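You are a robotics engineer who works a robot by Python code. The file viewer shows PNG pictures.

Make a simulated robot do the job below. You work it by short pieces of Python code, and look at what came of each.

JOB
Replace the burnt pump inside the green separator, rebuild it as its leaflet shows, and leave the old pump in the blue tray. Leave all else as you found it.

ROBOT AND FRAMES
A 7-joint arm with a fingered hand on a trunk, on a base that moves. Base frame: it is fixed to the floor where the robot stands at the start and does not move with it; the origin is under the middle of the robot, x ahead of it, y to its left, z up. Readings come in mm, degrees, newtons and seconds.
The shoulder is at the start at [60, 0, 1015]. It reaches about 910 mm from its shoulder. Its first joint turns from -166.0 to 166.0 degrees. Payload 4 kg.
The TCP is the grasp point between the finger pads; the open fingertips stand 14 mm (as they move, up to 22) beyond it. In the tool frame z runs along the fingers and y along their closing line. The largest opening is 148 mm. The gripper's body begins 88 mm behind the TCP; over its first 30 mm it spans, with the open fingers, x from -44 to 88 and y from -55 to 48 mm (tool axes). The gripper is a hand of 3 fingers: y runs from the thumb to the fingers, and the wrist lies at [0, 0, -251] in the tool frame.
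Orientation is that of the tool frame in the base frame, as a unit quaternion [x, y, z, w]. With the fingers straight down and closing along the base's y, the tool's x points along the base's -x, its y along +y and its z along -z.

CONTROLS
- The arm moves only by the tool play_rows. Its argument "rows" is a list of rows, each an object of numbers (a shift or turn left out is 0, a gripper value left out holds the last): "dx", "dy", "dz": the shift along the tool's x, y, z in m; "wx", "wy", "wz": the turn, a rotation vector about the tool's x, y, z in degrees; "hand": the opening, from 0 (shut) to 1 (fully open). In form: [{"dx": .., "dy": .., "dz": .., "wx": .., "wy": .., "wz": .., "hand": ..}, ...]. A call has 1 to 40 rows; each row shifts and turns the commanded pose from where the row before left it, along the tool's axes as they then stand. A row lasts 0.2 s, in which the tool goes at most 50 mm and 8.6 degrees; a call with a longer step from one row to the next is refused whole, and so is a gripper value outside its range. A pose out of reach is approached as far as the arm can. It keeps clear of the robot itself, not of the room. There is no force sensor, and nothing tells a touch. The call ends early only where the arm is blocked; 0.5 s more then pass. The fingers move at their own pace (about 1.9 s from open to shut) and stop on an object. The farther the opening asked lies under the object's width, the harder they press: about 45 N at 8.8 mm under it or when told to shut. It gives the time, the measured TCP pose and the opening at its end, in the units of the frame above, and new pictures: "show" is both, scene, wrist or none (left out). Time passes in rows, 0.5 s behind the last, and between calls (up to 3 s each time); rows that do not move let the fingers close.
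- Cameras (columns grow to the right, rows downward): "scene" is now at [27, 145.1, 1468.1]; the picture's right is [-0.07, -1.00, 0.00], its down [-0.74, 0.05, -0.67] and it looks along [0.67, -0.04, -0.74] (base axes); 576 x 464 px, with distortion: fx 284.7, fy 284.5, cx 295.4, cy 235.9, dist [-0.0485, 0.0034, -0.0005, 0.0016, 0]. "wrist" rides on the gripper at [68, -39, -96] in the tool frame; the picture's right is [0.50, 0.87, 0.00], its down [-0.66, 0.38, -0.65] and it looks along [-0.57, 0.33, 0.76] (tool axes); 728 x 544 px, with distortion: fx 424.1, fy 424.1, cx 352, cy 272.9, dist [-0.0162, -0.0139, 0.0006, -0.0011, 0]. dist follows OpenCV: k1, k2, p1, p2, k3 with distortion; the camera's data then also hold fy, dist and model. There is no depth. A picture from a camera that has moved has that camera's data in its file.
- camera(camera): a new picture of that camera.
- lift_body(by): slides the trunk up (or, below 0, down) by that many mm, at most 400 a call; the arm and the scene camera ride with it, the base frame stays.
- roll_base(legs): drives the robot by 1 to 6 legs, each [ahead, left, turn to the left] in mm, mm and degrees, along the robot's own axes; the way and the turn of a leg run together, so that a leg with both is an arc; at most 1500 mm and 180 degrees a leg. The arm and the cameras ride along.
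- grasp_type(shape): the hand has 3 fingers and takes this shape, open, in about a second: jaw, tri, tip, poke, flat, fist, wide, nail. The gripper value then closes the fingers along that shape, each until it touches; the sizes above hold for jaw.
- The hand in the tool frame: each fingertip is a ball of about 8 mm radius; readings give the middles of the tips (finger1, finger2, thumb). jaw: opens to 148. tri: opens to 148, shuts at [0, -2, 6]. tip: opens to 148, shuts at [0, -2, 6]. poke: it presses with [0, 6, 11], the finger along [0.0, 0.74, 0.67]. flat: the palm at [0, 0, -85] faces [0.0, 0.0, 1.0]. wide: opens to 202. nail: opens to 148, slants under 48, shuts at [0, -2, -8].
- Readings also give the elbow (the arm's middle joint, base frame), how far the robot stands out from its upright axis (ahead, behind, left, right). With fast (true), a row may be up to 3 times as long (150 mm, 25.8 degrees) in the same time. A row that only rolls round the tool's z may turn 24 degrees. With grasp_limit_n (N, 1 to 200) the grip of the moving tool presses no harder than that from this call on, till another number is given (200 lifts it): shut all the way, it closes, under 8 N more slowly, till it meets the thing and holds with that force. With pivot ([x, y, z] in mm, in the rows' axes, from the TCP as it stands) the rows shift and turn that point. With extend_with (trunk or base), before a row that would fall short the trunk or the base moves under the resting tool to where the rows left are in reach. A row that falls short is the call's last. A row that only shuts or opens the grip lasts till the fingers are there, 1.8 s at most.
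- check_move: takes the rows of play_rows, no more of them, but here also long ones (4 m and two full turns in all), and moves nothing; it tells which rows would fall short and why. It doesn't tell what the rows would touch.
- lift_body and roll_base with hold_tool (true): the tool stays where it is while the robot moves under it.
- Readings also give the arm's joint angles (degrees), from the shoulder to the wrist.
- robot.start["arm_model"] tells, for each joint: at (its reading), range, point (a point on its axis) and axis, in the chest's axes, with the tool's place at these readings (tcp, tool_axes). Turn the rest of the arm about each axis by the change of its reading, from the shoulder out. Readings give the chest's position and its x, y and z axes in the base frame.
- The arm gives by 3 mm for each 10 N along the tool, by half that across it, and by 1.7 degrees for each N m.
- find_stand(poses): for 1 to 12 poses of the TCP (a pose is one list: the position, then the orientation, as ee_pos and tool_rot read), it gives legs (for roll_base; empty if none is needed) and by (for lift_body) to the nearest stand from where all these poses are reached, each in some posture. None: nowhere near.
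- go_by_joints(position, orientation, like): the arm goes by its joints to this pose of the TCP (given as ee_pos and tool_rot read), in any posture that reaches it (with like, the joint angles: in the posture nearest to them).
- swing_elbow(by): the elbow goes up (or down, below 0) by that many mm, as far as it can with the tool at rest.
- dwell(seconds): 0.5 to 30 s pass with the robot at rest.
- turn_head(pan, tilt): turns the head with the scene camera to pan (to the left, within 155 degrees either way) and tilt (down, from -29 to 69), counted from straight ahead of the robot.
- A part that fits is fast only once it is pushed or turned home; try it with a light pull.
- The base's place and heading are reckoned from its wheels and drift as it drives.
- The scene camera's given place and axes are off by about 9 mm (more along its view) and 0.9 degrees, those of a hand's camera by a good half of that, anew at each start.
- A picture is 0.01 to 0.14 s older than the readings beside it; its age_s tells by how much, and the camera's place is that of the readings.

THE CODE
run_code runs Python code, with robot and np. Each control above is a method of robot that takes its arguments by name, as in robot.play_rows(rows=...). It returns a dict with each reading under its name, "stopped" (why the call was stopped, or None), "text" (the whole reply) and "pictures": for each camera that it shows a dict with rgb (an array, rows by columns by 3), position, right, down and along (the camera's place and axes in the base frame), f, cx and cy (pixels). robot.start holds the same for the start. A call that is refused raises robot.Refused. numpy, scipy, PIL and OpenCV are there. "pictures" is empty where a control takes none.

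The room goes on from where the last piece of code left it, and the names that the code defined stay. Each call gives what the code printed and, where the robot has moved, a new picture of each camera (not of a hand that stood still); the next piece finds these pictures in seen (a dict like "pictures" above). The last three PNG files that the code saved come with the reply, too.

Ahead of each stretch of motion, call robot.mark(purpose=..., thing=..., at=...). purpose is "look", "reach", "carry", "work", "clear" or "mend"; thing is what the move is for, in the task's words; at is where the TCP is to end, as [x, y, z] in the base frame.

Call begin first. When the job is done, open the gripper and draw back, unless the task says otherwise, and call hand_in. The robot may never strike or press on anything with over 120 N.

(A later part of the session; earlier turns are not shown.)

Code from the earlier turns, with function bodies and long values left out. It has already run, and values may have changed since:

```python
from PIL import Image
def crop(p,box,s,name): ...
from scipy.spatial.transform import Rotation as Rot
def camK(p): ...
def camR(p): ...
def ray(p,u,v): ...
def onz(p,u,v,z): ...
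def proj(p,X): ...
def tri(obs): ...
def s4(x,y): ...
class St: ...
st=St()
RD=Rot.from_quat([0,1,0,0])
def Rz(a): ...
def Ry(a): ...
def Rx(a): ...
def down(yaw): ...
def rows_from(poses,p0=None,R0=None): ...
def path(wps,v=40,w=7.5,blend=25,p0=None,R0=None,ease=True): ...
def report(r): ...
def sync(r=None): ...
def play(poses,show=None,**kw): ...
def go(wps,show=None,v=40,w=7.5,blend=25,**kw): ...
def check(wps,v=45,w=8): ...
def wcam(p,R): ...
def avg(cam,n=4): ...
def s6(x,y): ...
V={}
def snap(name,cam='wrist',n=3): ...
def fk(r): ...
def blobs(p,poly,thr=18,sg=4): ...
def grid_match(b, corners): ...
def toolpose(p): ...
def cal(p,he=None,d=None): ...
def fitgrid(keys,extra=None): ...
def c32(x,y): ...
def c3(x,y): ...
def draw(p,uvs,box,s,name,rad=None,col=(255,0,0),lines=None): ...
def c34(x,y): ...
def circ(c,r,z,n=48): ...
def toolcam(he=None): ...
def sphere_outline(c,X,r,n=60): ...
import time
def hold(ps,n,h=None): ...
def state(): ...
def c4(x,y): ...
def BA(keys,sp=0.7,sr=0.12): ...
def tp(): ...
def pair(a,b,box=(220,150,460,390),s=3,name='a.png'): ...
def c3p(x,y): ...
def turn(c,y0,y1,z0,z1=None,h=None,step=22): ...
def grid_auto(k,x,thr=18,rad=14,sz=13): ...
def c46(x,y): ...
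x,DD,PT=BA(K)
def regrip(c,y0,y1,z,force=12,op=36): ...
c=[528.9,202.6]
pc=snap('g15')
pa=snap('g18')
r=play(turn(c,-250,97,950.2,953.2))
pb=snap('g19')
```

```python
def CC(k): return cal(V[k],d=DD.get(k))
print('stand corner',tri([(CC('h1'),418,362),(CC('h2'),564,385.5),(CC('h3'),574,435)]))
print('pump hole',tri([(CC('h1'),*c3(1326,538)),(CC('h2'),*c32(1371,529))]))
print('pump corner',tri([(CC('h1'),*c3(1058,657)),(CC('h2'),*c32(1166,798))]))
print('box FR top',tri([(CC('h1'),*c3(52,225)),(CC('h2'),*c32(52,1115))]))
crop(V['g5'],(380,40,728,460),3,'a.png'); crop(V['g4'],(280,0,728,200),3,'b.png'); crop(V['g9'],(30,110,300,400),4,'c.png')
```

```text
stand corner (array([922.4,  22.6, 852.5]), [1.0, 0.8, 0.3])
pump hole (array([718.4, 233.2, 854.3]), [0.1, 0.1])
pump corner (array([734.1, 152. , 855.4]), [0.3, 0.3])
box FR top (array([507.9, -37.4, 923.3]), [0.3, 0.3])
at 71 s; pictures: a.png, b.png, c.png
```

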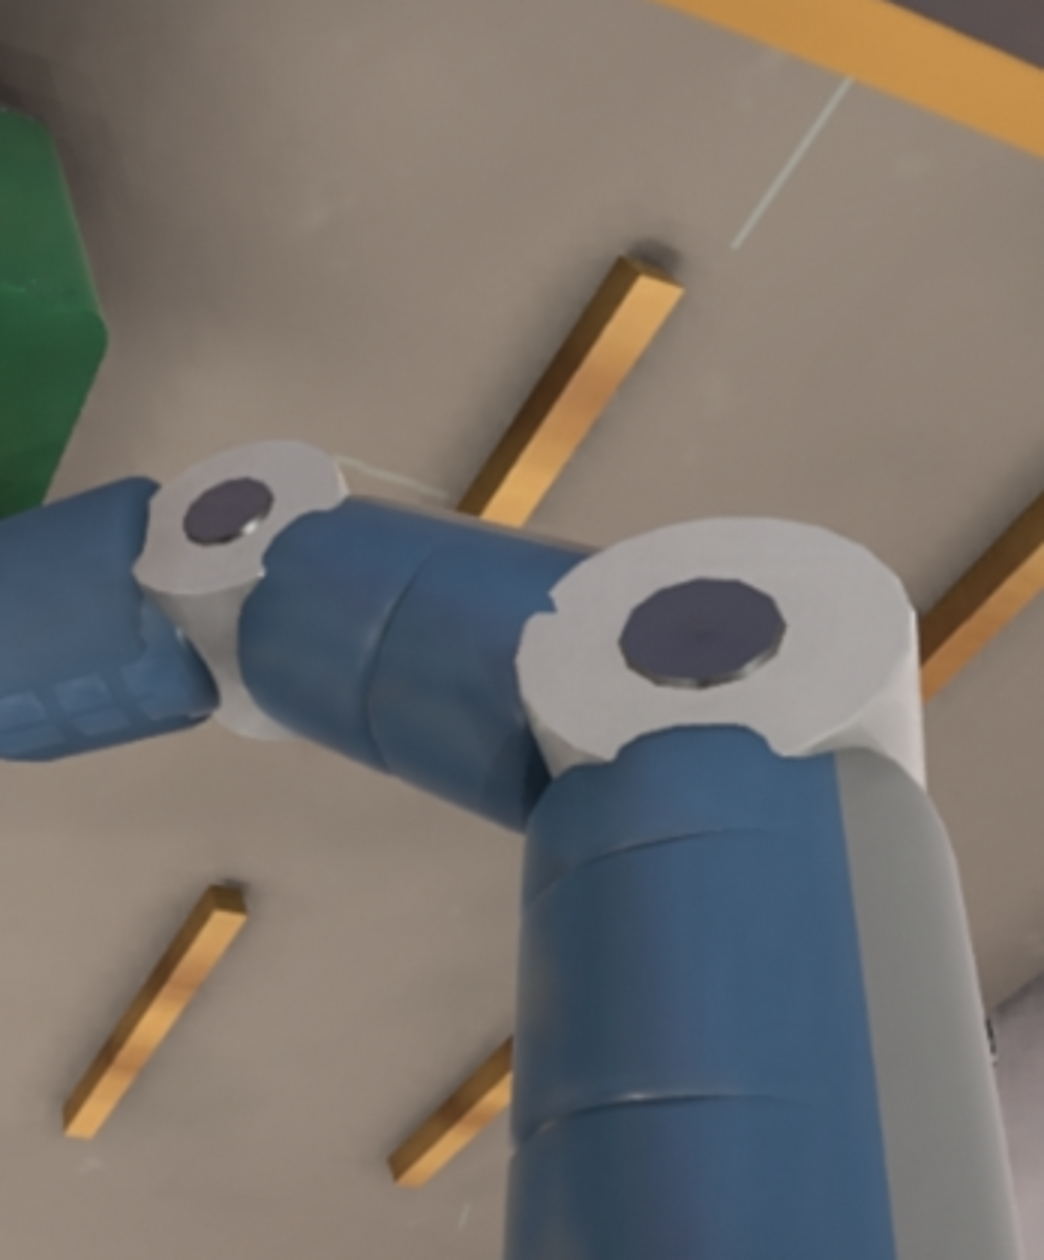

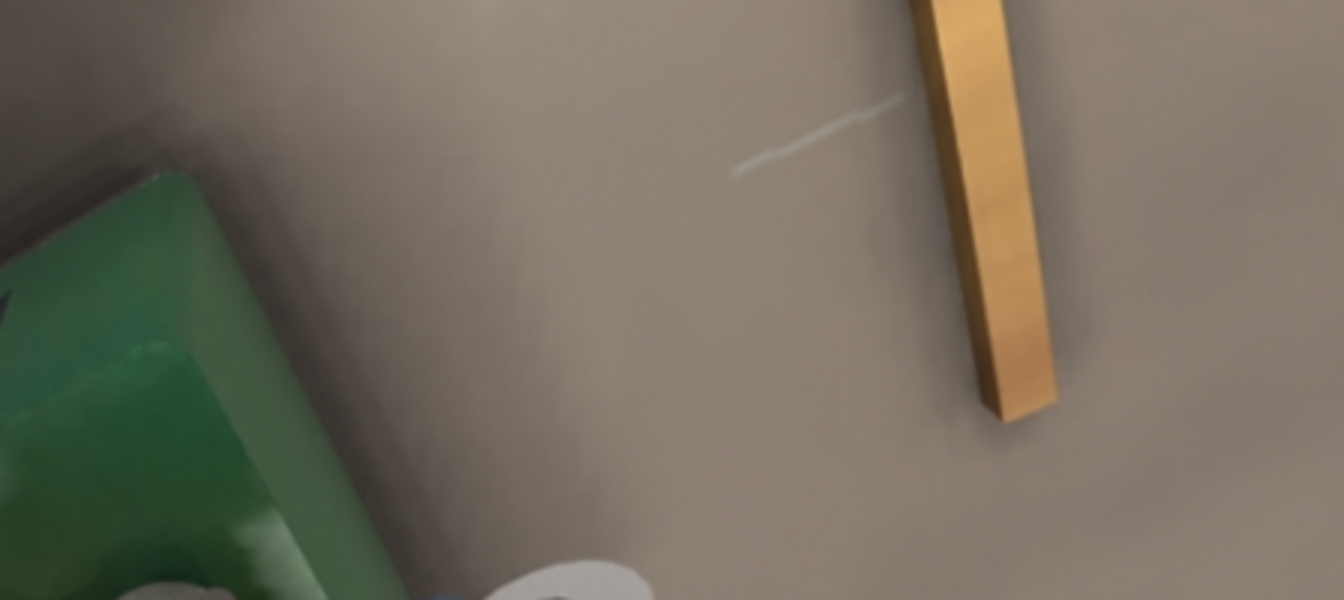

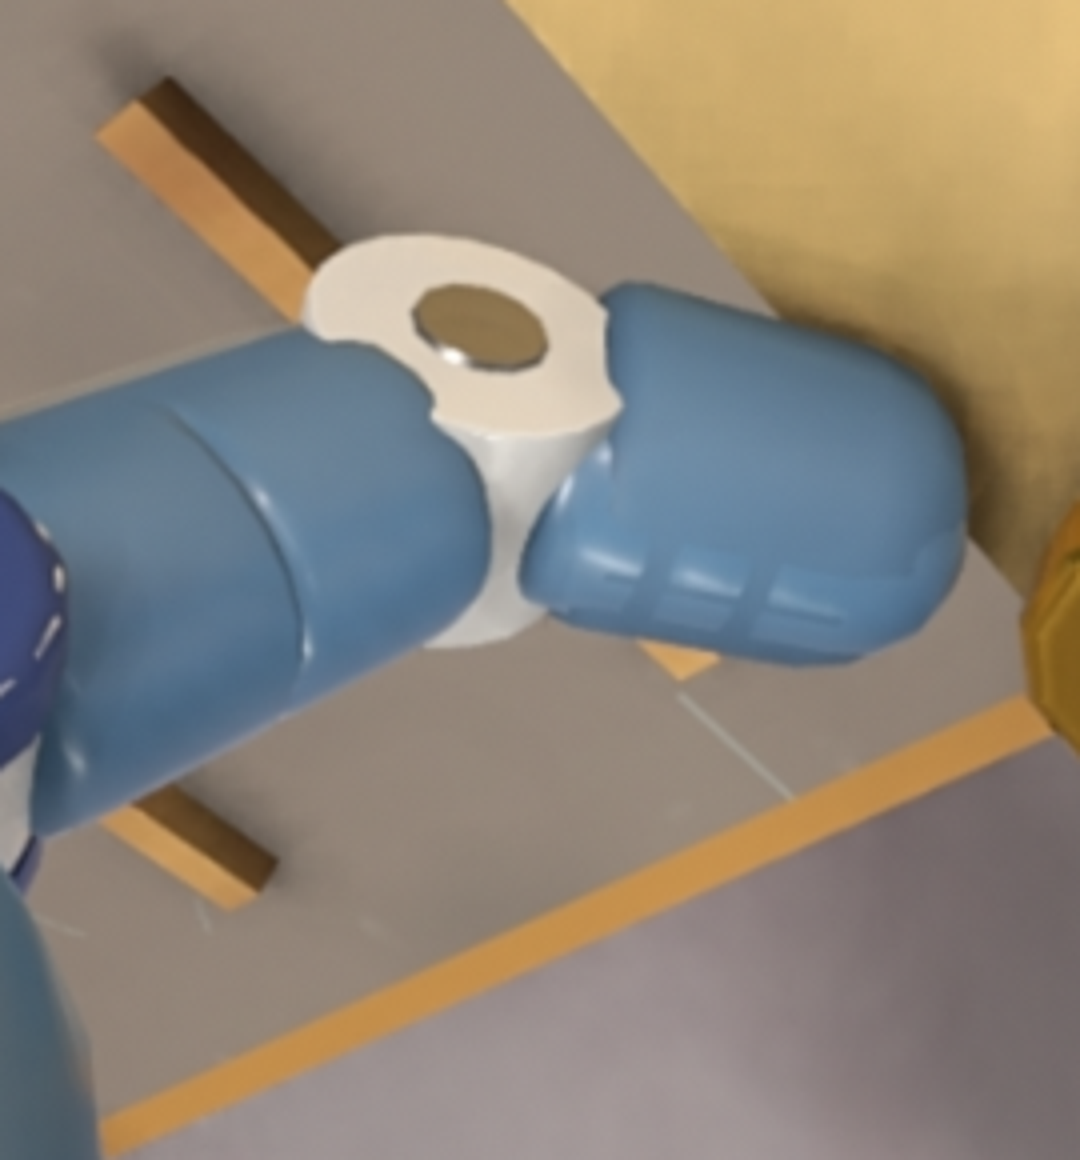

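```python
def cc(box0,s): return lambda x,y:(box0[0]+(x+0.5)/s-0.5,box0[1]+(y+0.5)/s-0.5)
fa,fb,fc=cc((380,40),3),cc((280,0),3),cc((30,110),4)
print('scratch',tri([(CC('g5'),*fa(734,249)),(CC('g9'),*fc(679,694))]))
print('scratch edge',tri([(CC('g5'),*fa(851,78)),(CC('g9'),*fc(794,799))]))
print('rod4 far top L',tri([(CC('g4'),*fb(1058,401)),(CC('g9'),*fc(96,136))]))
print('rod4 far top R',tri([(CC('g4'),*fb(1003,424)),(CC('g9'),*fc(136,100))]))
print('rod4 far bot R',tri([(CC('g4'),*fb(980,401)),(CC('g9'),*fc(170,76))]))
print('rod4 near top L',tri([(CC('g5'),*fa(684,291)),(CC('g9'),*fc(680,681))]))
```

```text
scratch (array([483. , 324.4, 855.1]), [1.1, 1.1])
scratch edge (array([457.5, 322.9, 855.3]), [1.1, 1.1])
rod4 far top L (array([583.3, 321.5, 861.1]), [1.0, 1.0])
rod4 far top R (array([583.9, 313.9, 860.8]), [0.8, 0.8])
rod4 far bot R (array([583.6, 314.2, 853. ]), [0.7, 0.7])
rod4 near top L (array([489.4, 315.8, 863.1]), [1.1, 1.1])
at 71 s; pictures: none, as the robot has not moved
```

```python
NP={'FL':(522,-108),'FR':(574,-108),'BL':(626,-108),'BR':(678,-108)}
q=NP['FL']
robot.mark(purpose='carry',thing='front left nut',at=[q[0],q[1],849])
r=go([([c[0],c[1],985],down(92),None,15),([q[0],q[1]+10,985],down(5),None,45),([q[0],q[1],875],down(0),None,35),([q[0],q[1],851],down(0),None,10)],w=8.2,blend=30)
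print(r['fingertips']); tp(); pa=snap('p1')
r=play([(np.array([q[0],q[1],z]),down(0),None) for z in(849.5,848)]); print(r['fingertips']); tp(); pb=snap('p2')
pair(pa,pb,box=(220,150,460,390),s=3)
```

```text
t 75.7 pos [522.3, -105.8, 851.3] err [0.3 2.2 0.3] rot err [0. 0. 0.] w 20.5 J [24.1, 11.6, -16.5, 131.8, 5.4, 37.3, -134.5]  
[[14.2, 10.3, -9.2], [-14.3, 9.4, -9.0], [-0.1, -17.5, -10.0]]
  cam-tool [ 523.6 -105.4  851.1] cmd [ 522. -108.  851.] rot err [ 0.1  0.2 -0. ]
t 76.5 pos [523.5, -107.7, 848.7] err [1.5 0.3 0.7] rot err [0. 0. 0.] w 20.5 J [24.3, 12.0, -16.5, 131.8, 5.6, 36.9, -134.9]  
[[14.2, 10.3, -9.2], [-14.3, 9.4, -9.0], [-0.1, -17.5, -10.0]]
  cam-tool [ 523.4 -106.5  849.2] cmd [ 522. -108.  848.] rot err [ 0.   0.  -0.1]
at 76 s; pictures: scene, wrist, a.png
```

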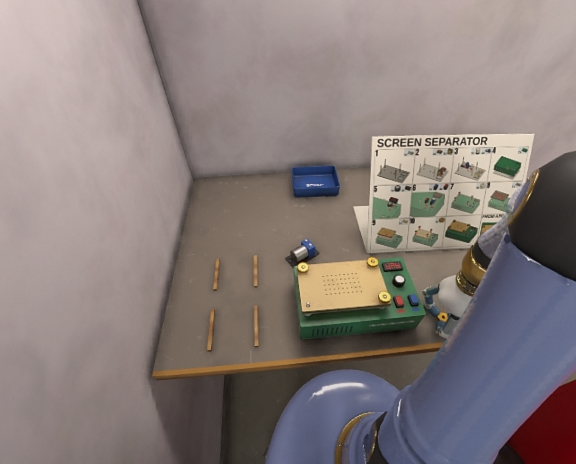

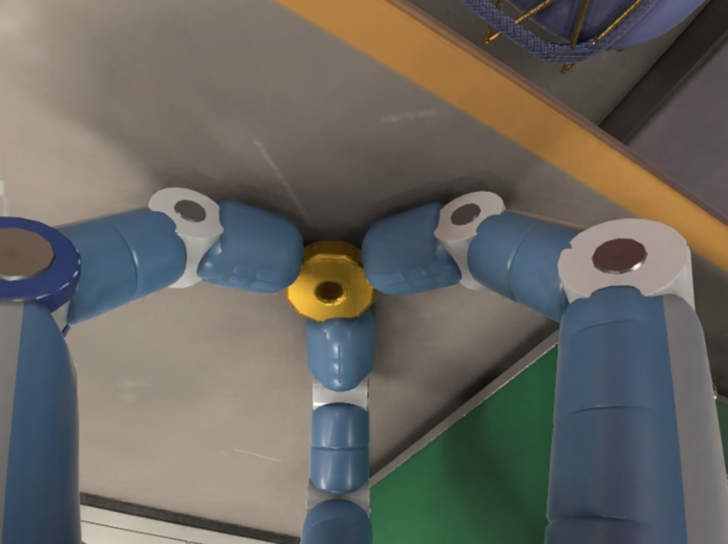

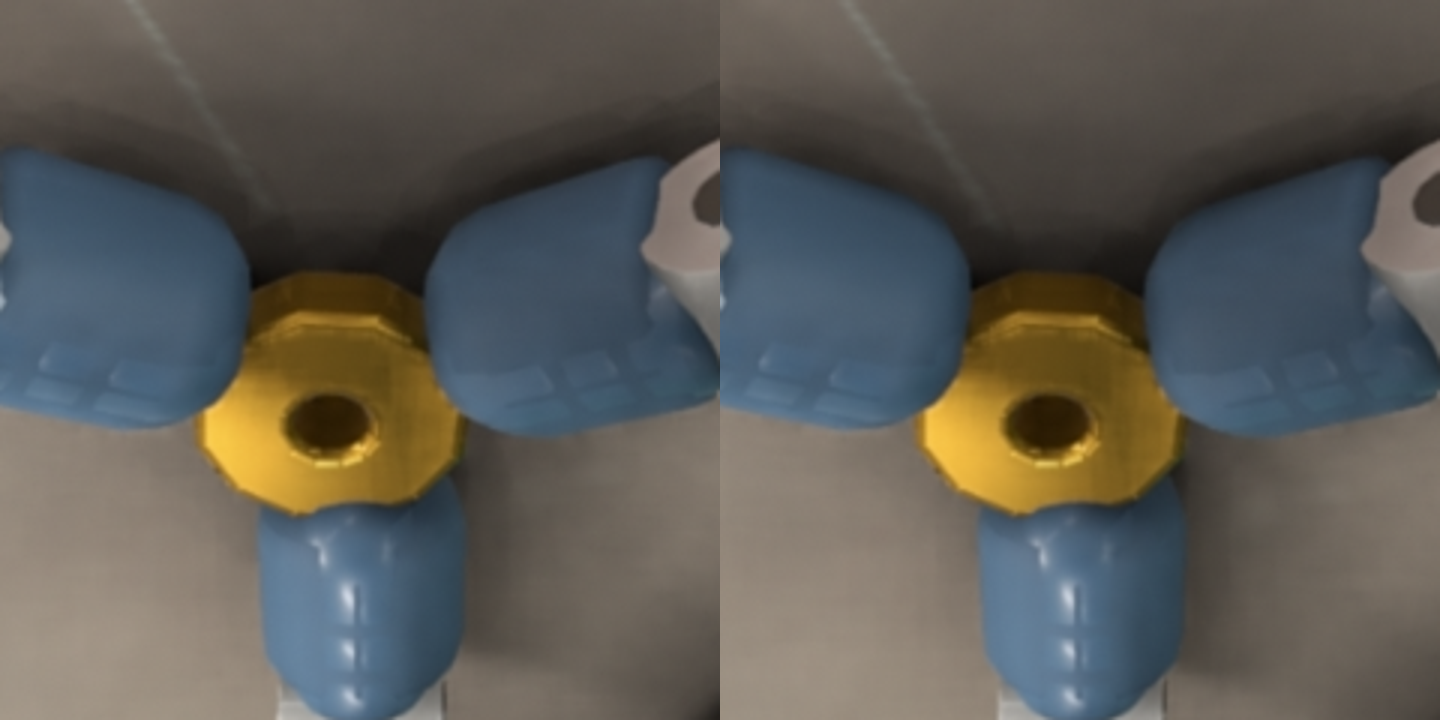

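```python
r=play([(np.array([q[0],q[1],z]),down(0),None) for z in(846.7,845.5)]); print(r['fingertips']); tp(); pc=snap('p3')
pair(pb,pc,box=(220,150,460,390),s=3)
```

```text
t 77.2 pos [523.1, -107.2, 849.1] err [1.1 0.8 3.6] rot err [0.1 0.  0. ] w 20.8 J [24.4, 12.1, -16.4, 131.8, 5.8, 36.8, -135.0]  
[[14.2, 10.3, -9.2], [-14.3, 9.4, -9.0], [-0.1, -17.5, -10.0]]
  cam-tool [ 524.1 -107.   847.9] cmd [ 522.  -108.   845.5] rot err [ 0.   0.1 -0. ]
at 77 s; pictures: scene, wrist, a.png
```

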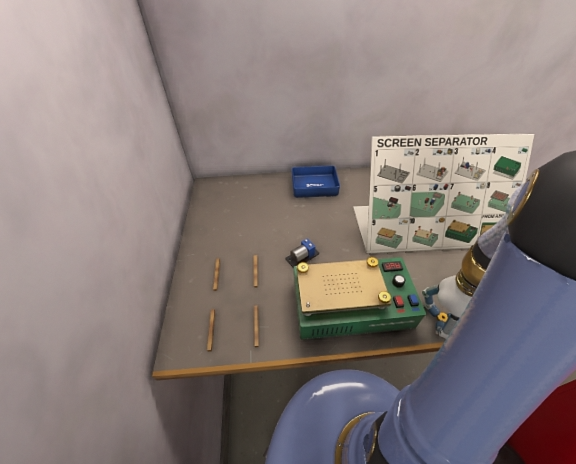

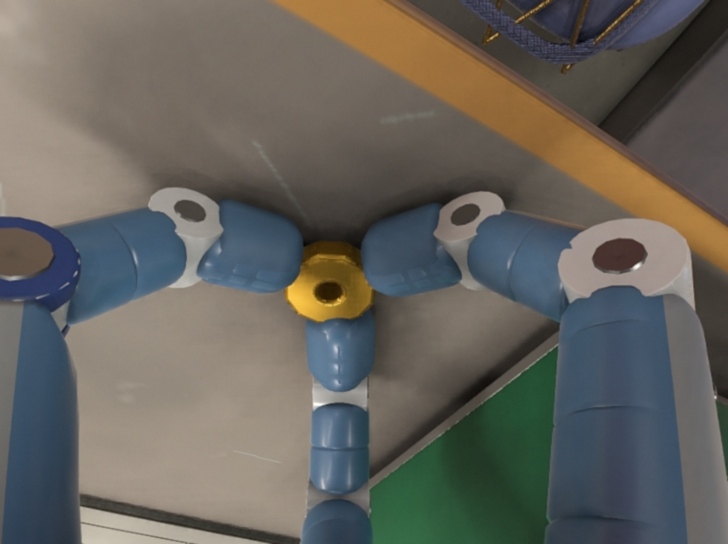

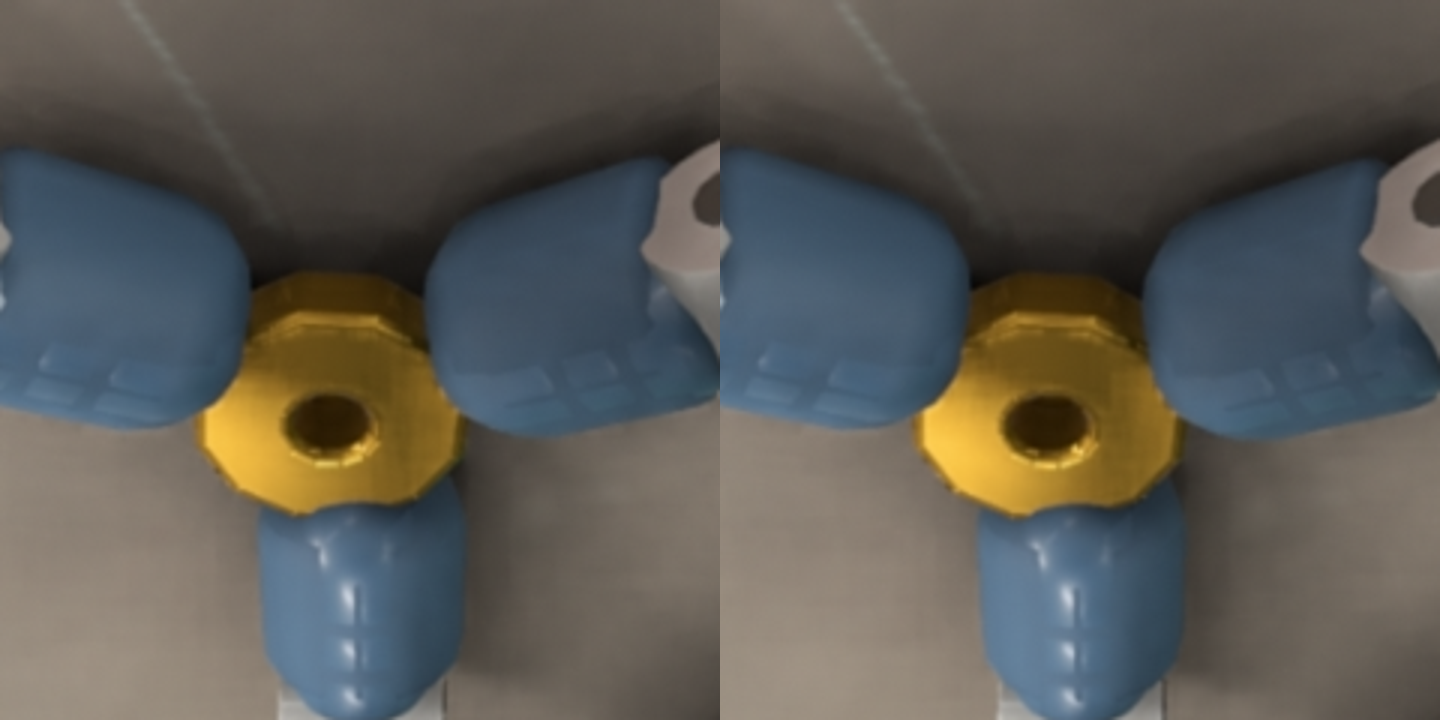

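```python
robot.mark(purpose='clear',thing='front left nut',at=[q[0],q[1],880])
r=play([(np.array([q[0],q[1],848.3]),down(0),None),(np.array([q[0],q[1],848.3]),down(0),37/148)]); print(r['fingertips']); pk=snap('relFL'); tp()
c=[535.0,48.5]
robot.mark(purpose='reach',thing='front right nut',at=[c[0],c[1],947])
r=go([([q[0],q[1],940],down(-5),None,35),([q[0]+2,q[1]+25,985],down(-20),None,35),([c[0],c[1],985],down(-115),None,45),([c[0],c[1],966],down(-122),None,12)],w=8.2,blend=25)
tp(); pa=snap('a1')
def where(p,u,v,z):
    """offset of a seen point from the hand axis, base axes; and its base position"""
    X=onz(cal(p),u,v,z); t=toolpose(p)[0]; return X,X-t
uv=proj(cal(pa),[PT['FR']]); print(uv)
draw(pa,uv,(240,140,440,340),5,'a.png'); crop(pk,(220,150,460,390),3,'b.png')
```

```text
t 78.9 pos [522.6, -107.0, 849.0] err [0.6 1.  0.7] rot err [0. 0. 0.] w 36.3 J [24.4, 12.0, -16.5, 131.7, 5.6, 36.9, -134.9]  
[[21.9, 12.6, -8.1], [-22.2, 12.9, -8.6], [0.0, -26.4, -7.7]]
  cam-tool [ 523.4 -108.1  850.2] cmd [ 522.  -108.   848.3] rot err [0. 0. 0.]
t 83.1 pos [536.8, 48.2, 966.3] err [ 1.8 -0.3  0.3] rot err [ 0.1 -0.4 -0.1] w 36.9 J [20.8, -10.9, 8.7, 131.8, 2.0, 58.8, 18.9]  
  cam-tool [536.3  50.4 966.5] cmd [535.   48.5 966. ] rot err [ 0.1 -0.3 -0.1]
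[[327.6 246. ]]
at 83 s; pictures: scene, wrist, a.png, b.png
```

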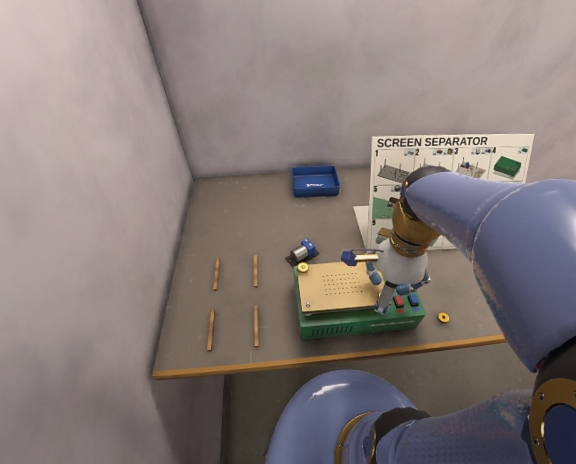

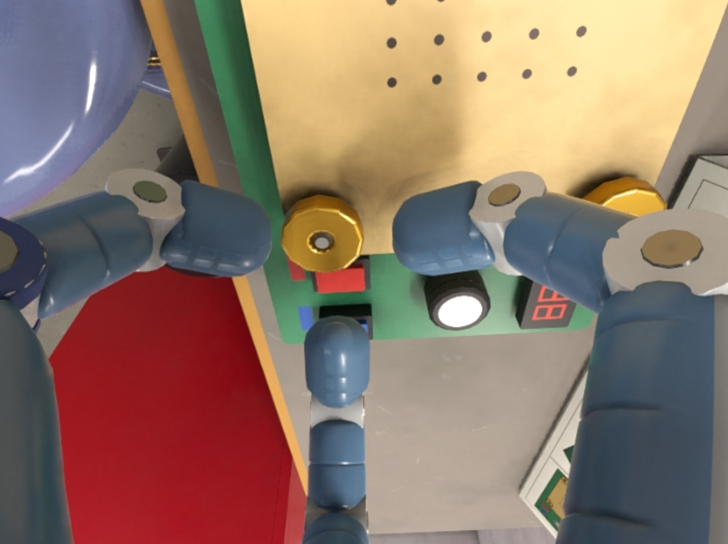

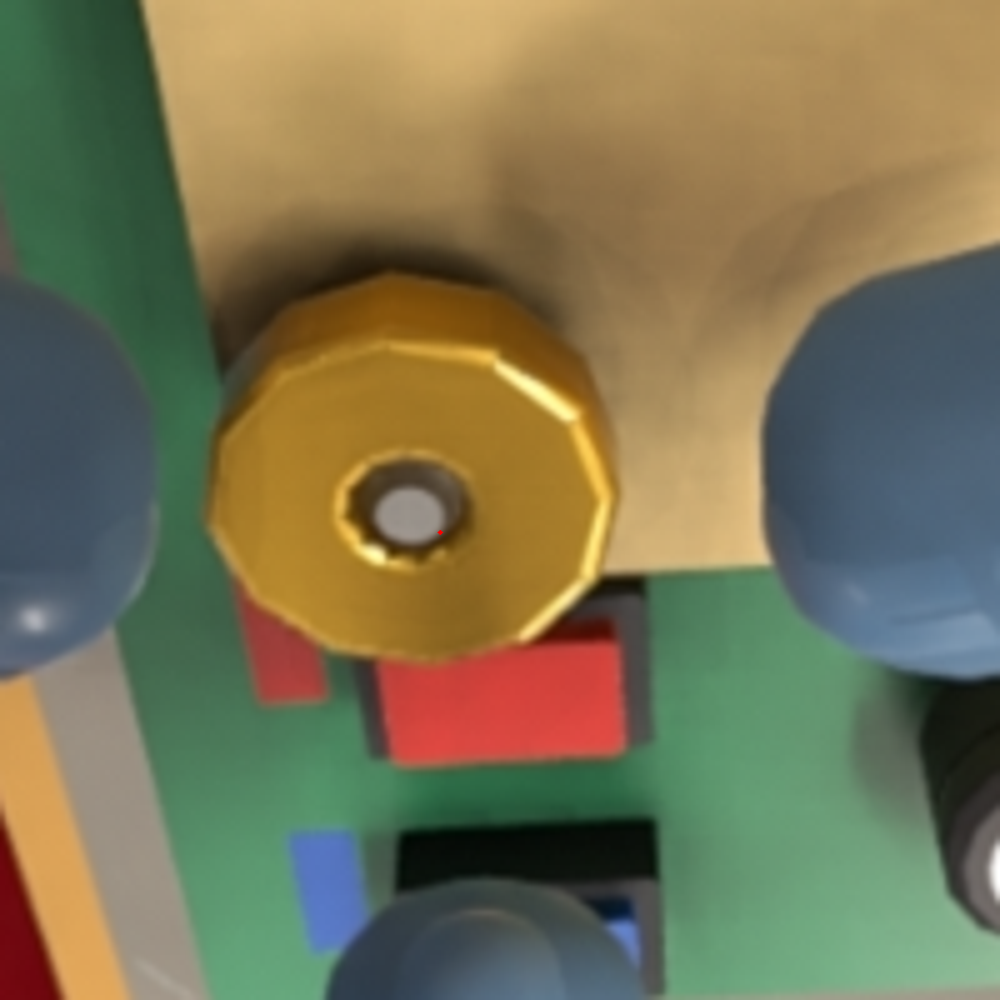

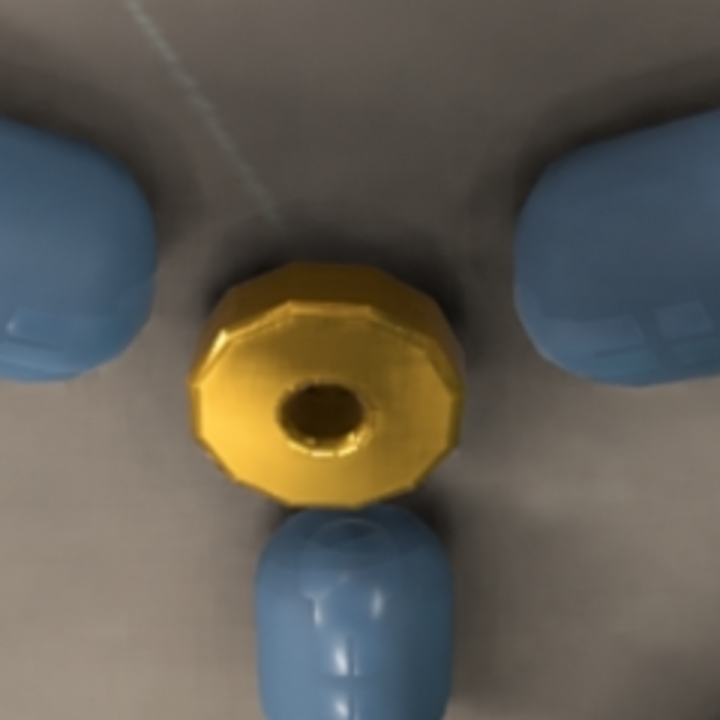

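```python
tc=toolcam()
def intool(u,v,zt):
    o,d=ray(tc,u,v); return o+d*(zt-o[2])/d[2]
print('free nut in hand',intool(329.7,292,-12.5))
f5=cc((240,140),5)
X,off=where(pa,*f5(409,514),958.8); print(X,off)
c=(st.p+off)[:2]; print(c)
def down_grip(c,yaw,z,force):
    r=play(hold(path([([c[0],c[1],z],down(yaw),None)],v=8),1)); r=play(hold([],1,0.0),grasp_limit_n=force); print('  tips',r['fingertips']); return r
r=down_grip(c,-122,946.2,12); tp(); pa=snap('b1')
robot.mark(purpose='work',thing='front right nut (unscrew)',at=[c[0],c[1],953])
r=play(turn(c,-122,64,946.5,947.3)); print(r['fingertips']); tp(); pb=snap('b2')
pair(pa,pb,box=(260,210,410,360),s=4.6)
```

```text
free nut in hand [ -0.8   0.6 -12.5]
[533.2  50.7 958.8] [-3.   0.3 -7.7]
[532.   48.8]
t 84.2 pos [533.0, 48.4, 947.3] err [ 1.  -0.4  1.1] rot err [ 0.  -0.5 -0. ] w 37.0 J [20.7, -10.1, 8.6, 134.7, 1.9, 55.0, 18.8]  
t 85.5 pos [533.3, 48.1, 946.9] err [ 1.3 -0.7  0.7] rot err [ 0.1 -0.4 -0. ] w 16.0 J [20.7, -10.1, 8.6, 134.7, 1.9, 55.0, 18.7]  
  tips [[13.2, 7.2, -7.8], [-12.1, 6.5, -9.2], [0.2, -16.2, -8.7]]
  cam-tool [532.9  48.6 947.3] cmd [532.   48.8 946.2] rot err [ 0.1 -0.3 -0. ]
t 88.0 pos [532.9, 50.8, 947.4] err [0.9 2.  0.1] rot err [ 0.3 -0.2 -0.1] w 12.6 J [1.6, -10.0, -8.7, 134.5, -1.4, 55.3, -163.3]  
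[[10.2, 8.9, -8.5], [-12.8, 2.6, -8.7], [0.3, -13.8, -10.1]]
  cam-tool [533.5  51.2 947.1] cmd [532.   48.8 947.3] rot err [ 0.2 -0.2 -0.1]
at 88 s; pictures: scene, wrist, a.png
```

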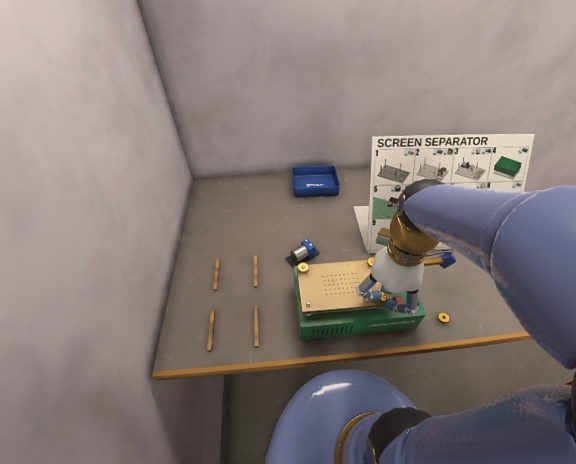

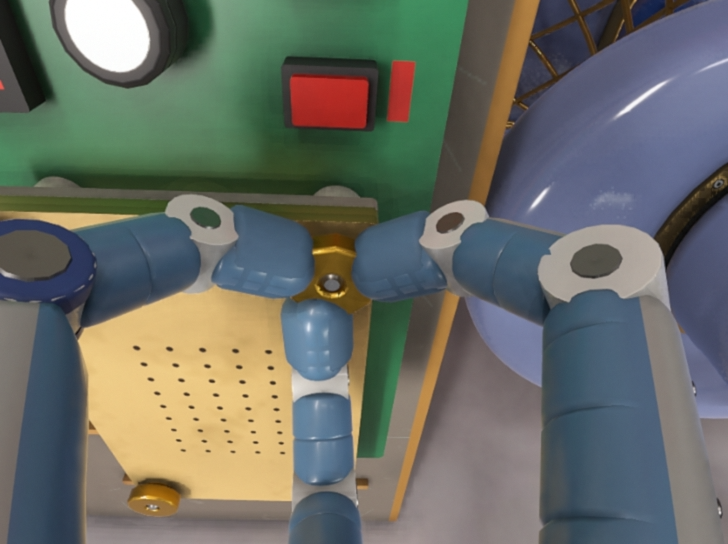

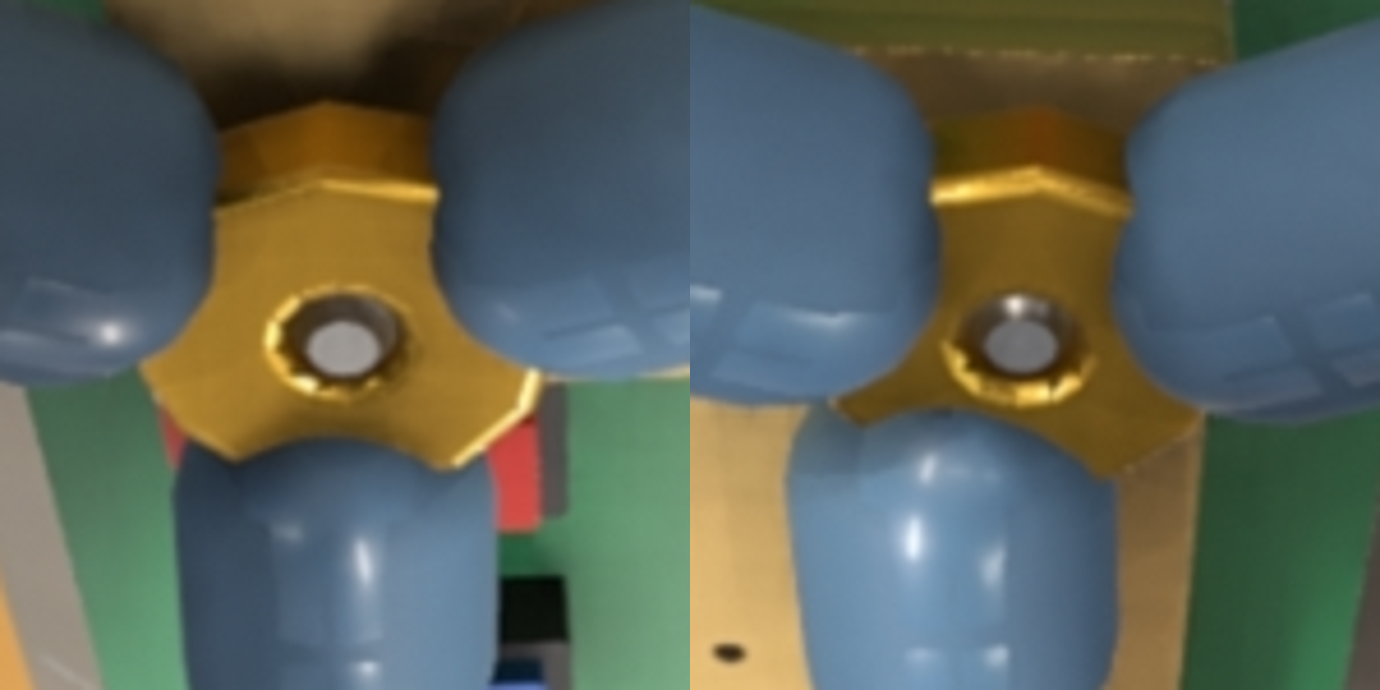

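```python
def strip(ps,box=(270,220,400,350),s=3.4,name='a.png'):
    ims=[np.array(Image.fromarray(p['rgb']).crop(box).resize((int((box[2]-box[0])*s),int((box[3]-box[1])*s)),Image.BICUBIC)) for p in ps]
    n=min(4,len(ims))
    while len(ims)%n: ims.append(ims[0]*0)
    Image.fromarray(np.vstack([np.hstack(ims[i:i+n]) for i in range(0,len(ims),n)])).save(name)
def wpic():
    time.sleep(0.2); return robot.camera(camera='wrist')['pictures']['wrist']
def unscrew_rest(c,ylo,yhi,zs=(946.2,946.4,947.2,948.4)):
    pics=[]
    for i,z in enumerate(zs):
        regrip(c,yhi,ylo,z); pics.append(wpic())
        last=i==len(zs)-1
        play(turn(c,ylo,yhi,z+(1.8 if last else 0.7),z+(4.8 if last else 1.4))); pics.append(wpic())
    return pics
c=np.array([532.1,49.9])
pics=unscrew_rest(c,-281,64); tp(); strip(pics)
```

```text
t 93.1 pos [532.9, 50.8, 947.1] err [0.8 0.9 0.9] rot err [ 0.1 -0.2  0.1] w 37.3 J [43.0, -11.4, 28.6, 134.5, 6.9, 55.6, 172.2]  
t 93.8 pos [532.9, 50.8, 947.1] err [0.8 0.9 0.9] rot err [ 0.2 -0.3  0.3] w 25.2 J [42.9, -11.4, 28.6, 134.5, 6.9, 55.6, 172.0]  
  tips [[16.5, 9.7, -8.4], [-16.8, 10.4, -8.8], [-0.2, -20.6, -7.9]]
t 97.6 pos [532.7, 50.0, 947.9] err [0.6 0.1 0.3] rot err [ 0.3 -0.1  0.2] w 15.6 J [2.0, -9.9, -8.2, 134.3, -1.3, 55.6, -163.4]  
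t 102.7 pos [530.5, 49.8, 949.0] err [-1.6 -0.1  2.6] rot err [ 0.2 -0.3  0. ] w 36.3 J [43.5, -11.6, 29.0, 134.7, 7.0, 55.5, 172.1]  
t 103.4 pos [530.7, 49.8, 948.6] err [-1.4 -0.1  2.2] rot err [ 0.1 -0.2  0.1] w 25.5 J [43.4, -11.6, 29.0, 134.7, 7.0, 55.5, 172.0]  
  tips [[16.2, 9.6, -8.8], [-17.1, 9.7, -7.4], [0.0, -20.1, -8.3]]
t 107.5 pos [532.6, 51.2, 948.5] err [0.5 1.3 0.7] rot err [-0.1 -0.1  0.4] w 14.4 J [1.5, -9.9, -8.4, 134.4, -1.8, 55.5, -163.1]  
t 112.5 pos [531.7, 50.2, 948.5] err [-0.4  0.3  1.3] rot err [-0.  -0.3 -0. ] w 36.6 J [43.4, -11.5, 29.1, 134.7, 6.9, 55.2, 172.3]  
t 113.8 pos [533.2, 51.8, 947.9] err [1.1 1.9 0.7] rot err [ 0.1 -0.2  0.4] w 21.4 J [43.3, -11.5, 29.1, 134.7, 6.9, 55.3, 172.2]  
  tips [[15.9, 9.6, -9.2], [-14.6, 8.4, -8.5], [0.4, -19.0, -7.8]]
t 117.7 pos [533.2, 52.7, 948.9] err [1.1 2.8 0.3] rot err [ 0.4 -0.2  0.3] w 19.6 J [-2.1, -10.0, -11.8, 134.4, -2.2, 55.3, -162.6]  
t 122.6 pos [531.6, 49.2, 948.6] err [-0.5 -0.7  0.2] rot err [ 0.1 -0.1 -0.1] w 35.8 J [44.0, -11.7, 29.5, 134.4, 7.1, 55.9, 172.2]  
t 124.5 pos [531.4, 49.4, 948.5] err [-0.7 -0.5  0.1] rot err [ 0.3 -0.   0.1] w 20.2 J [43.9, -11.7, 29.5, 134.4, 7.1, 56.0, 172.1]  
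  tips [[14.0, 9.2, -9.5], [-13.5, 7.4, -8.9], [-0.7, -18.2, -9.4]]
t 128.2 pos [532.1, 50.9, 954.6] err [0.  1.  1.4] rot err [0.1 0.1 0.4] w 20.3 J [0.9, -10.6, -8.9, 133.7, -1.9, 56.8, -162.8]  
  cam-tool [533.   52.  954.9] cmd [532.1  49.9 953.2] rot err [-0.1 -0.   0.3]
at 128 s; pictures: scene, wrist, a.png
```

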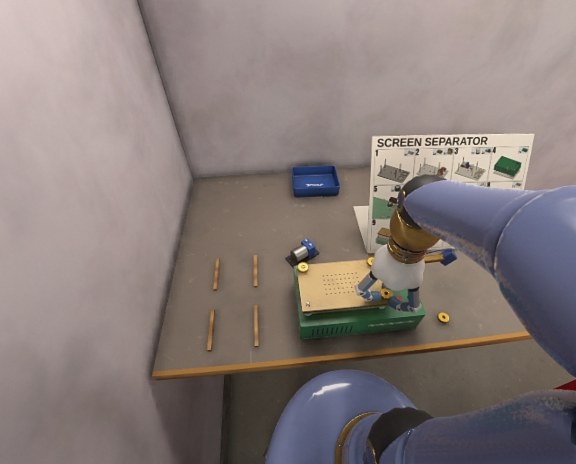

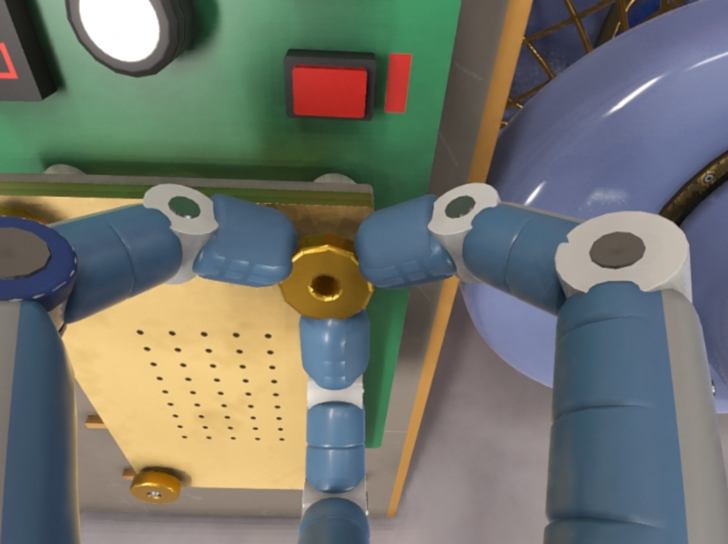

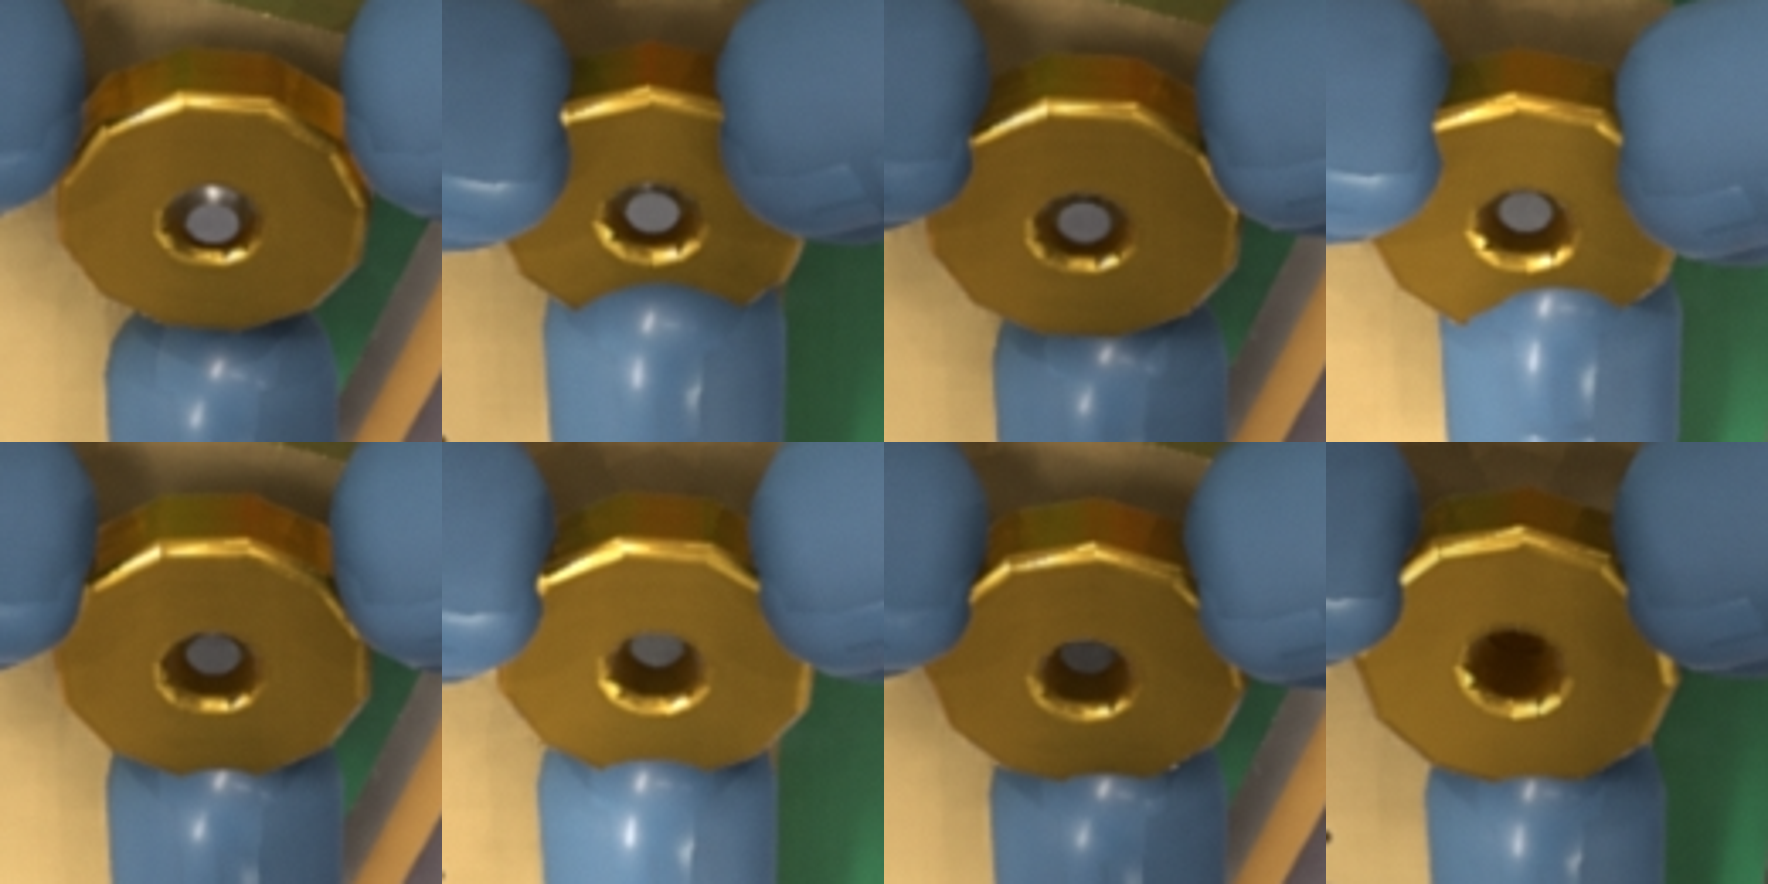

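```python
REL={}
def yaw_of(R): return (R*RD.inv()).as_rotvec(degrees=True)[2]
def park_nut(name,label,y0,yp=0):
    q=NP[name]; robot.mark(purpose='carry',thing=label,at=[q[0],q[1],848]); p=st.p.copy()
    go([([p[0],p[1],985],down(y0-4),None,15),([q[0],q[1]+10,985],down(yp+4),None,45),([q[0],q[1],872],down(yp),None,38),([q[0],q[1],847.8],down(yp),None,8)],w=8.2,blend=30)
    robot.mark(purpose='clear',thing=label,at=[q[0],q[1],880])
    play(hold([],1,37/148)); REL[name]=snap('rel'+name); tp()
def to_nut(c,label,yaw,yp=0):
    q=st.p.copy(); robot.mark(purpose='reach',thing=label,at=[c[0],c[1],947])
    go([([q[0],q[1],940],down(yp-8),None,35),([q[0],q[1]+25,985],down(yp-20),None,35),([c[0],c[1],985],down(yaw+7),None,45),([c[0],c[1],966],down(yaw),None,12)],w=8.2,blend=25)
    tp(); return snap('hov')
park_nut('FR','front right nut',64)
c=np.array([620,54.0]); pa=to_nut(c,'back right nut',-120)
draw(pa,[],(240,140,440,340),5,'a.png'); crop(REL['FR'],(120,150,460,390),3,'b.png')
```

```text
t 131.6 pos [574.3, -108.2, 850.0] err [ 0.3 -0.2  2.2] rot err [0.3 0.  0.3] w 20.7 J [18.4, 17.7, -18.5, 123.4, 9.0, 40.4, -133.2]  
t 133.0 pos [574.5, -108.3, 850.5] err [ 0.5 -0.3  2.7] rot err [ 0.3 -0.1  0.2] w 35.5 J [18.4, 17.6, -18.5, 123.4, 9.0, 40.4, -133.2]  
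  cam-tool [ 574.2 -108.4  850.6] cmd [ 574.  -108.   847.8] rot err [0.3 0.  0.2]
t 137.2 pos [622.3, 54.4, 968.4] err [2.3 0.4 2.4] rot err [0.3 0.  0. ] w 35.5 J [-1.1, 2.8, -9.1, 117.0, 0.8, 60.1, 21.7]  
  cam-tool [620.7  54.5 968.7] cmd [620.  54. 966.] rot err [ 0.3 -0.1 -0.1]
at 137 s; pictures: scene, wrist, a.png, b.png
```

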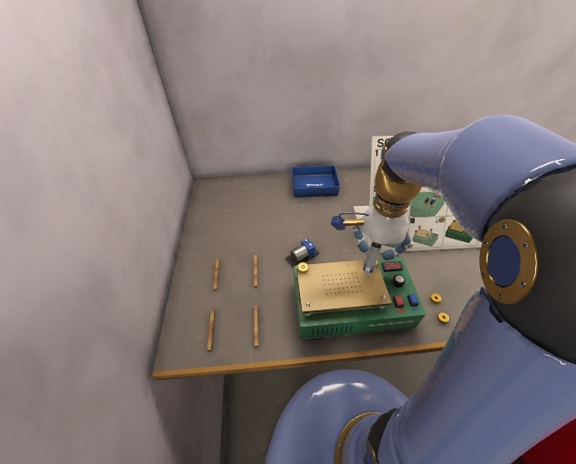

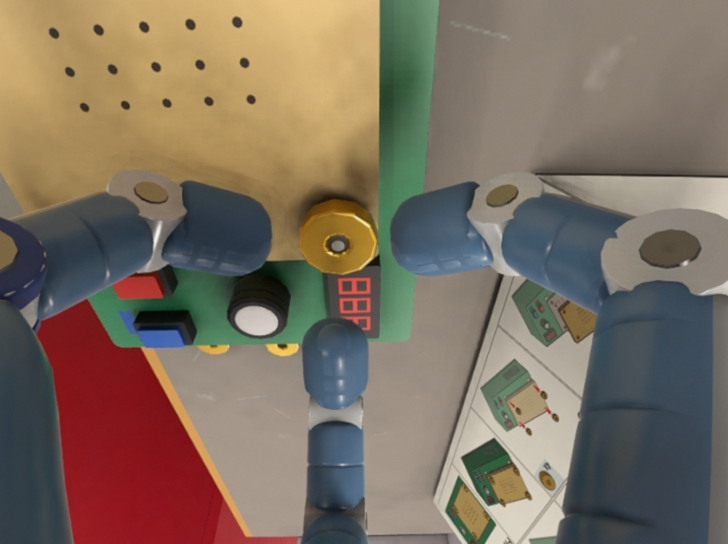

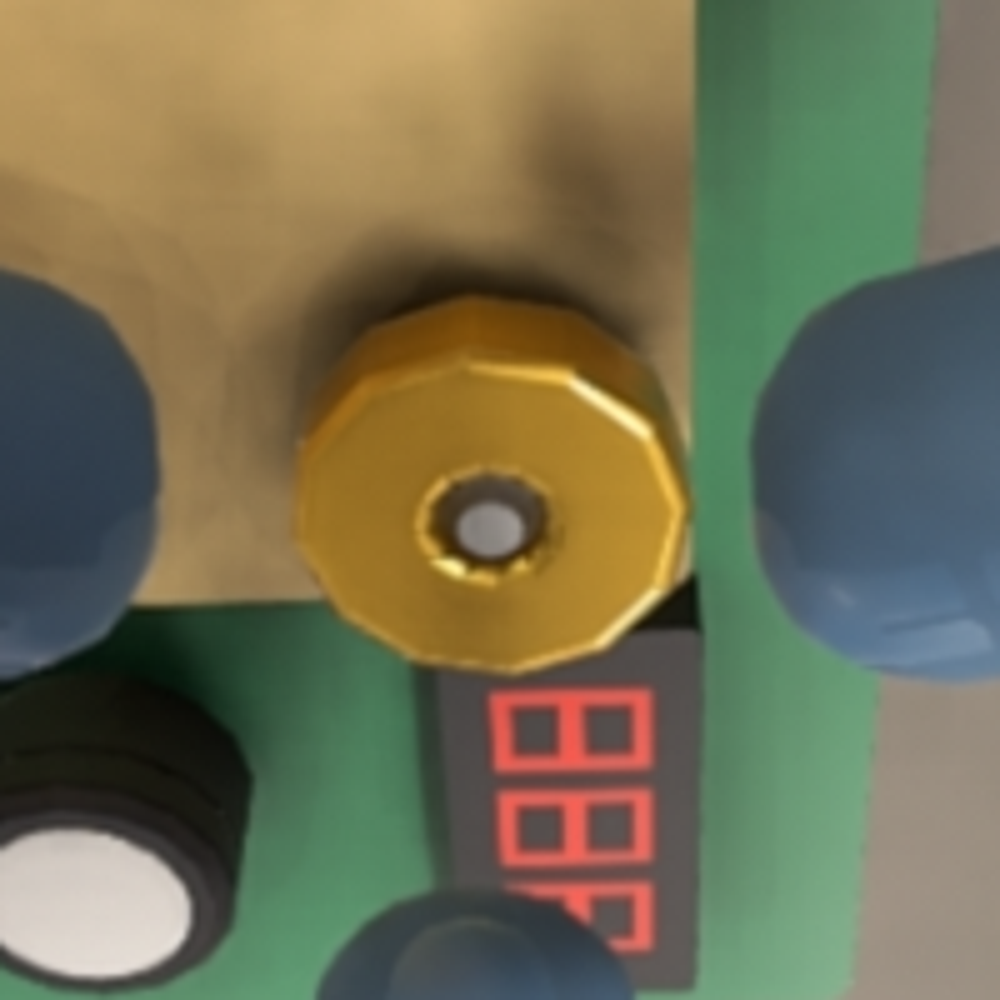

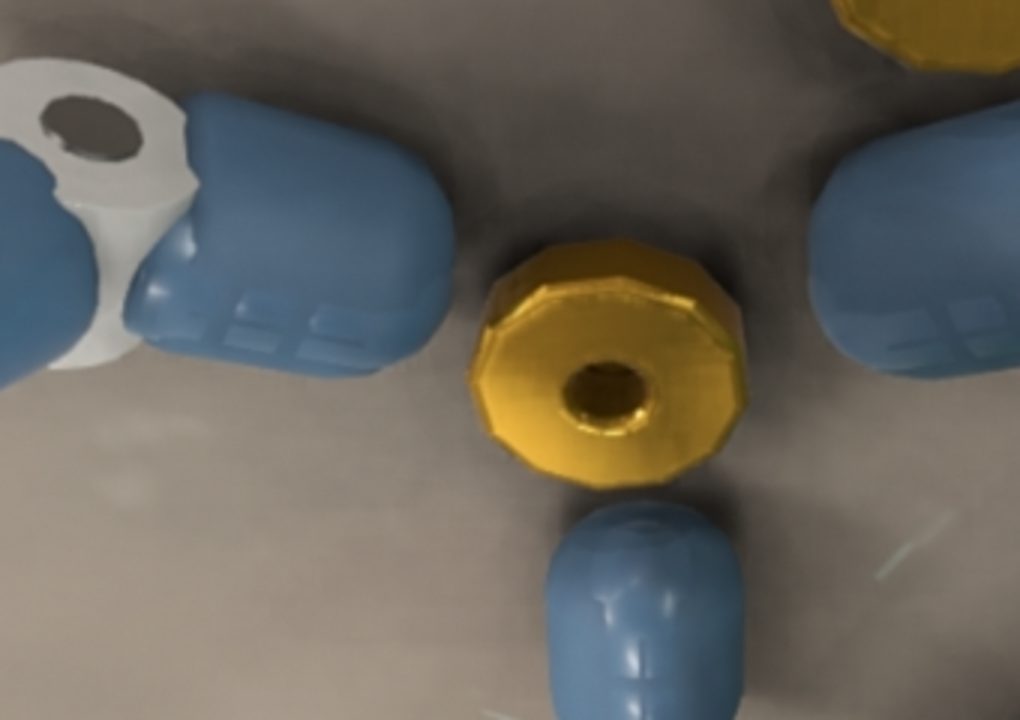

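```python
def resync(r=None,rot=True):
    r=r or st.last; a,b=toolpose(wpic()); p=(a+np.array(r['ee_pos']))/2
    print('  resync by',p-st.p,(b*st.R.inv()).as_rotvec(degrees=True)); st.p=p
    if rot:
        m=Rot.concatenate([b,Rot.from_quat(r['tool_rot'])]).mean(); e=(m*st.R.inv()).as_rotvec(); st.R=Rot.from_rotvec(e*0.7)*st.R
resync()
X,off=where(pa,*f5(490,529),958.8); print(X,off)
c=(st.p+off)[:2]; print(c)
r=down_grip(c,-120,947.5,12); tp(); pics=[wpic()]
robot.mark(purpose='work',thing='back right nut (unscrew)',at=[c[0],c[1],954])
r=play(turn(c,-120,67,947.7,948.4)); print(r['fingertips']); tp(); pics.append(wpic())
strip(pics,s=5)
```

```text
resync by [1.5 0.5 2.6] [ 0.3 -0.1 -0.1]
[622.3  52.  958.8] [ 1.6 -2.5 -9.9]
[623.1  51.9]
t 138.5 pos [621.9, 51.4, 947.3] err [-1.2 -0.5 -0.2] rot err [0.3 0.  0.1] w 36.0 J [-0.8, 4.8, -9.3, 119.0, 1.3, 56.3, 20.8]  
t 139.6 pos [621.3, 51.1, 948.2] err [-1.8 -0.8  0.7] rot err [ 0.2 -0.1  0.1] w 20.0 J [-0.7, 4.7, -9.3, 119.1, 1.2, 56.3, 20.7]  
  tips [[18.4, 9.9, -8.9], [-14.9, 8.5, -7.3], [0.0, -17.4, -7.9]]
  cam-tool [620.8  51.8 946.5] cmd [623.1  51.9 947.5] rot err [ 0.2 -0.2 -0. ]
t 142.2 pos [622.5, 49.5, 947.0] err [-0.6 -2.4 -1.4] rot err [0.5 0.1 0.3] w 13.7 J [9.1, 4.7, 0.7, 118.8, 0.4, 56.4, -165.8]  
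[[11.2, 4.9, -10.8], [-14.0, 8.1, -7.7], [-0.3, -11.7, -10.1]]
  cam-tool [622.1  50.5 947.4] cmd [623.1  51.9 948.4] rot err [ 0.5 -0.   0.1]
at 142 s; pictures: scene, wrist, a.png
```

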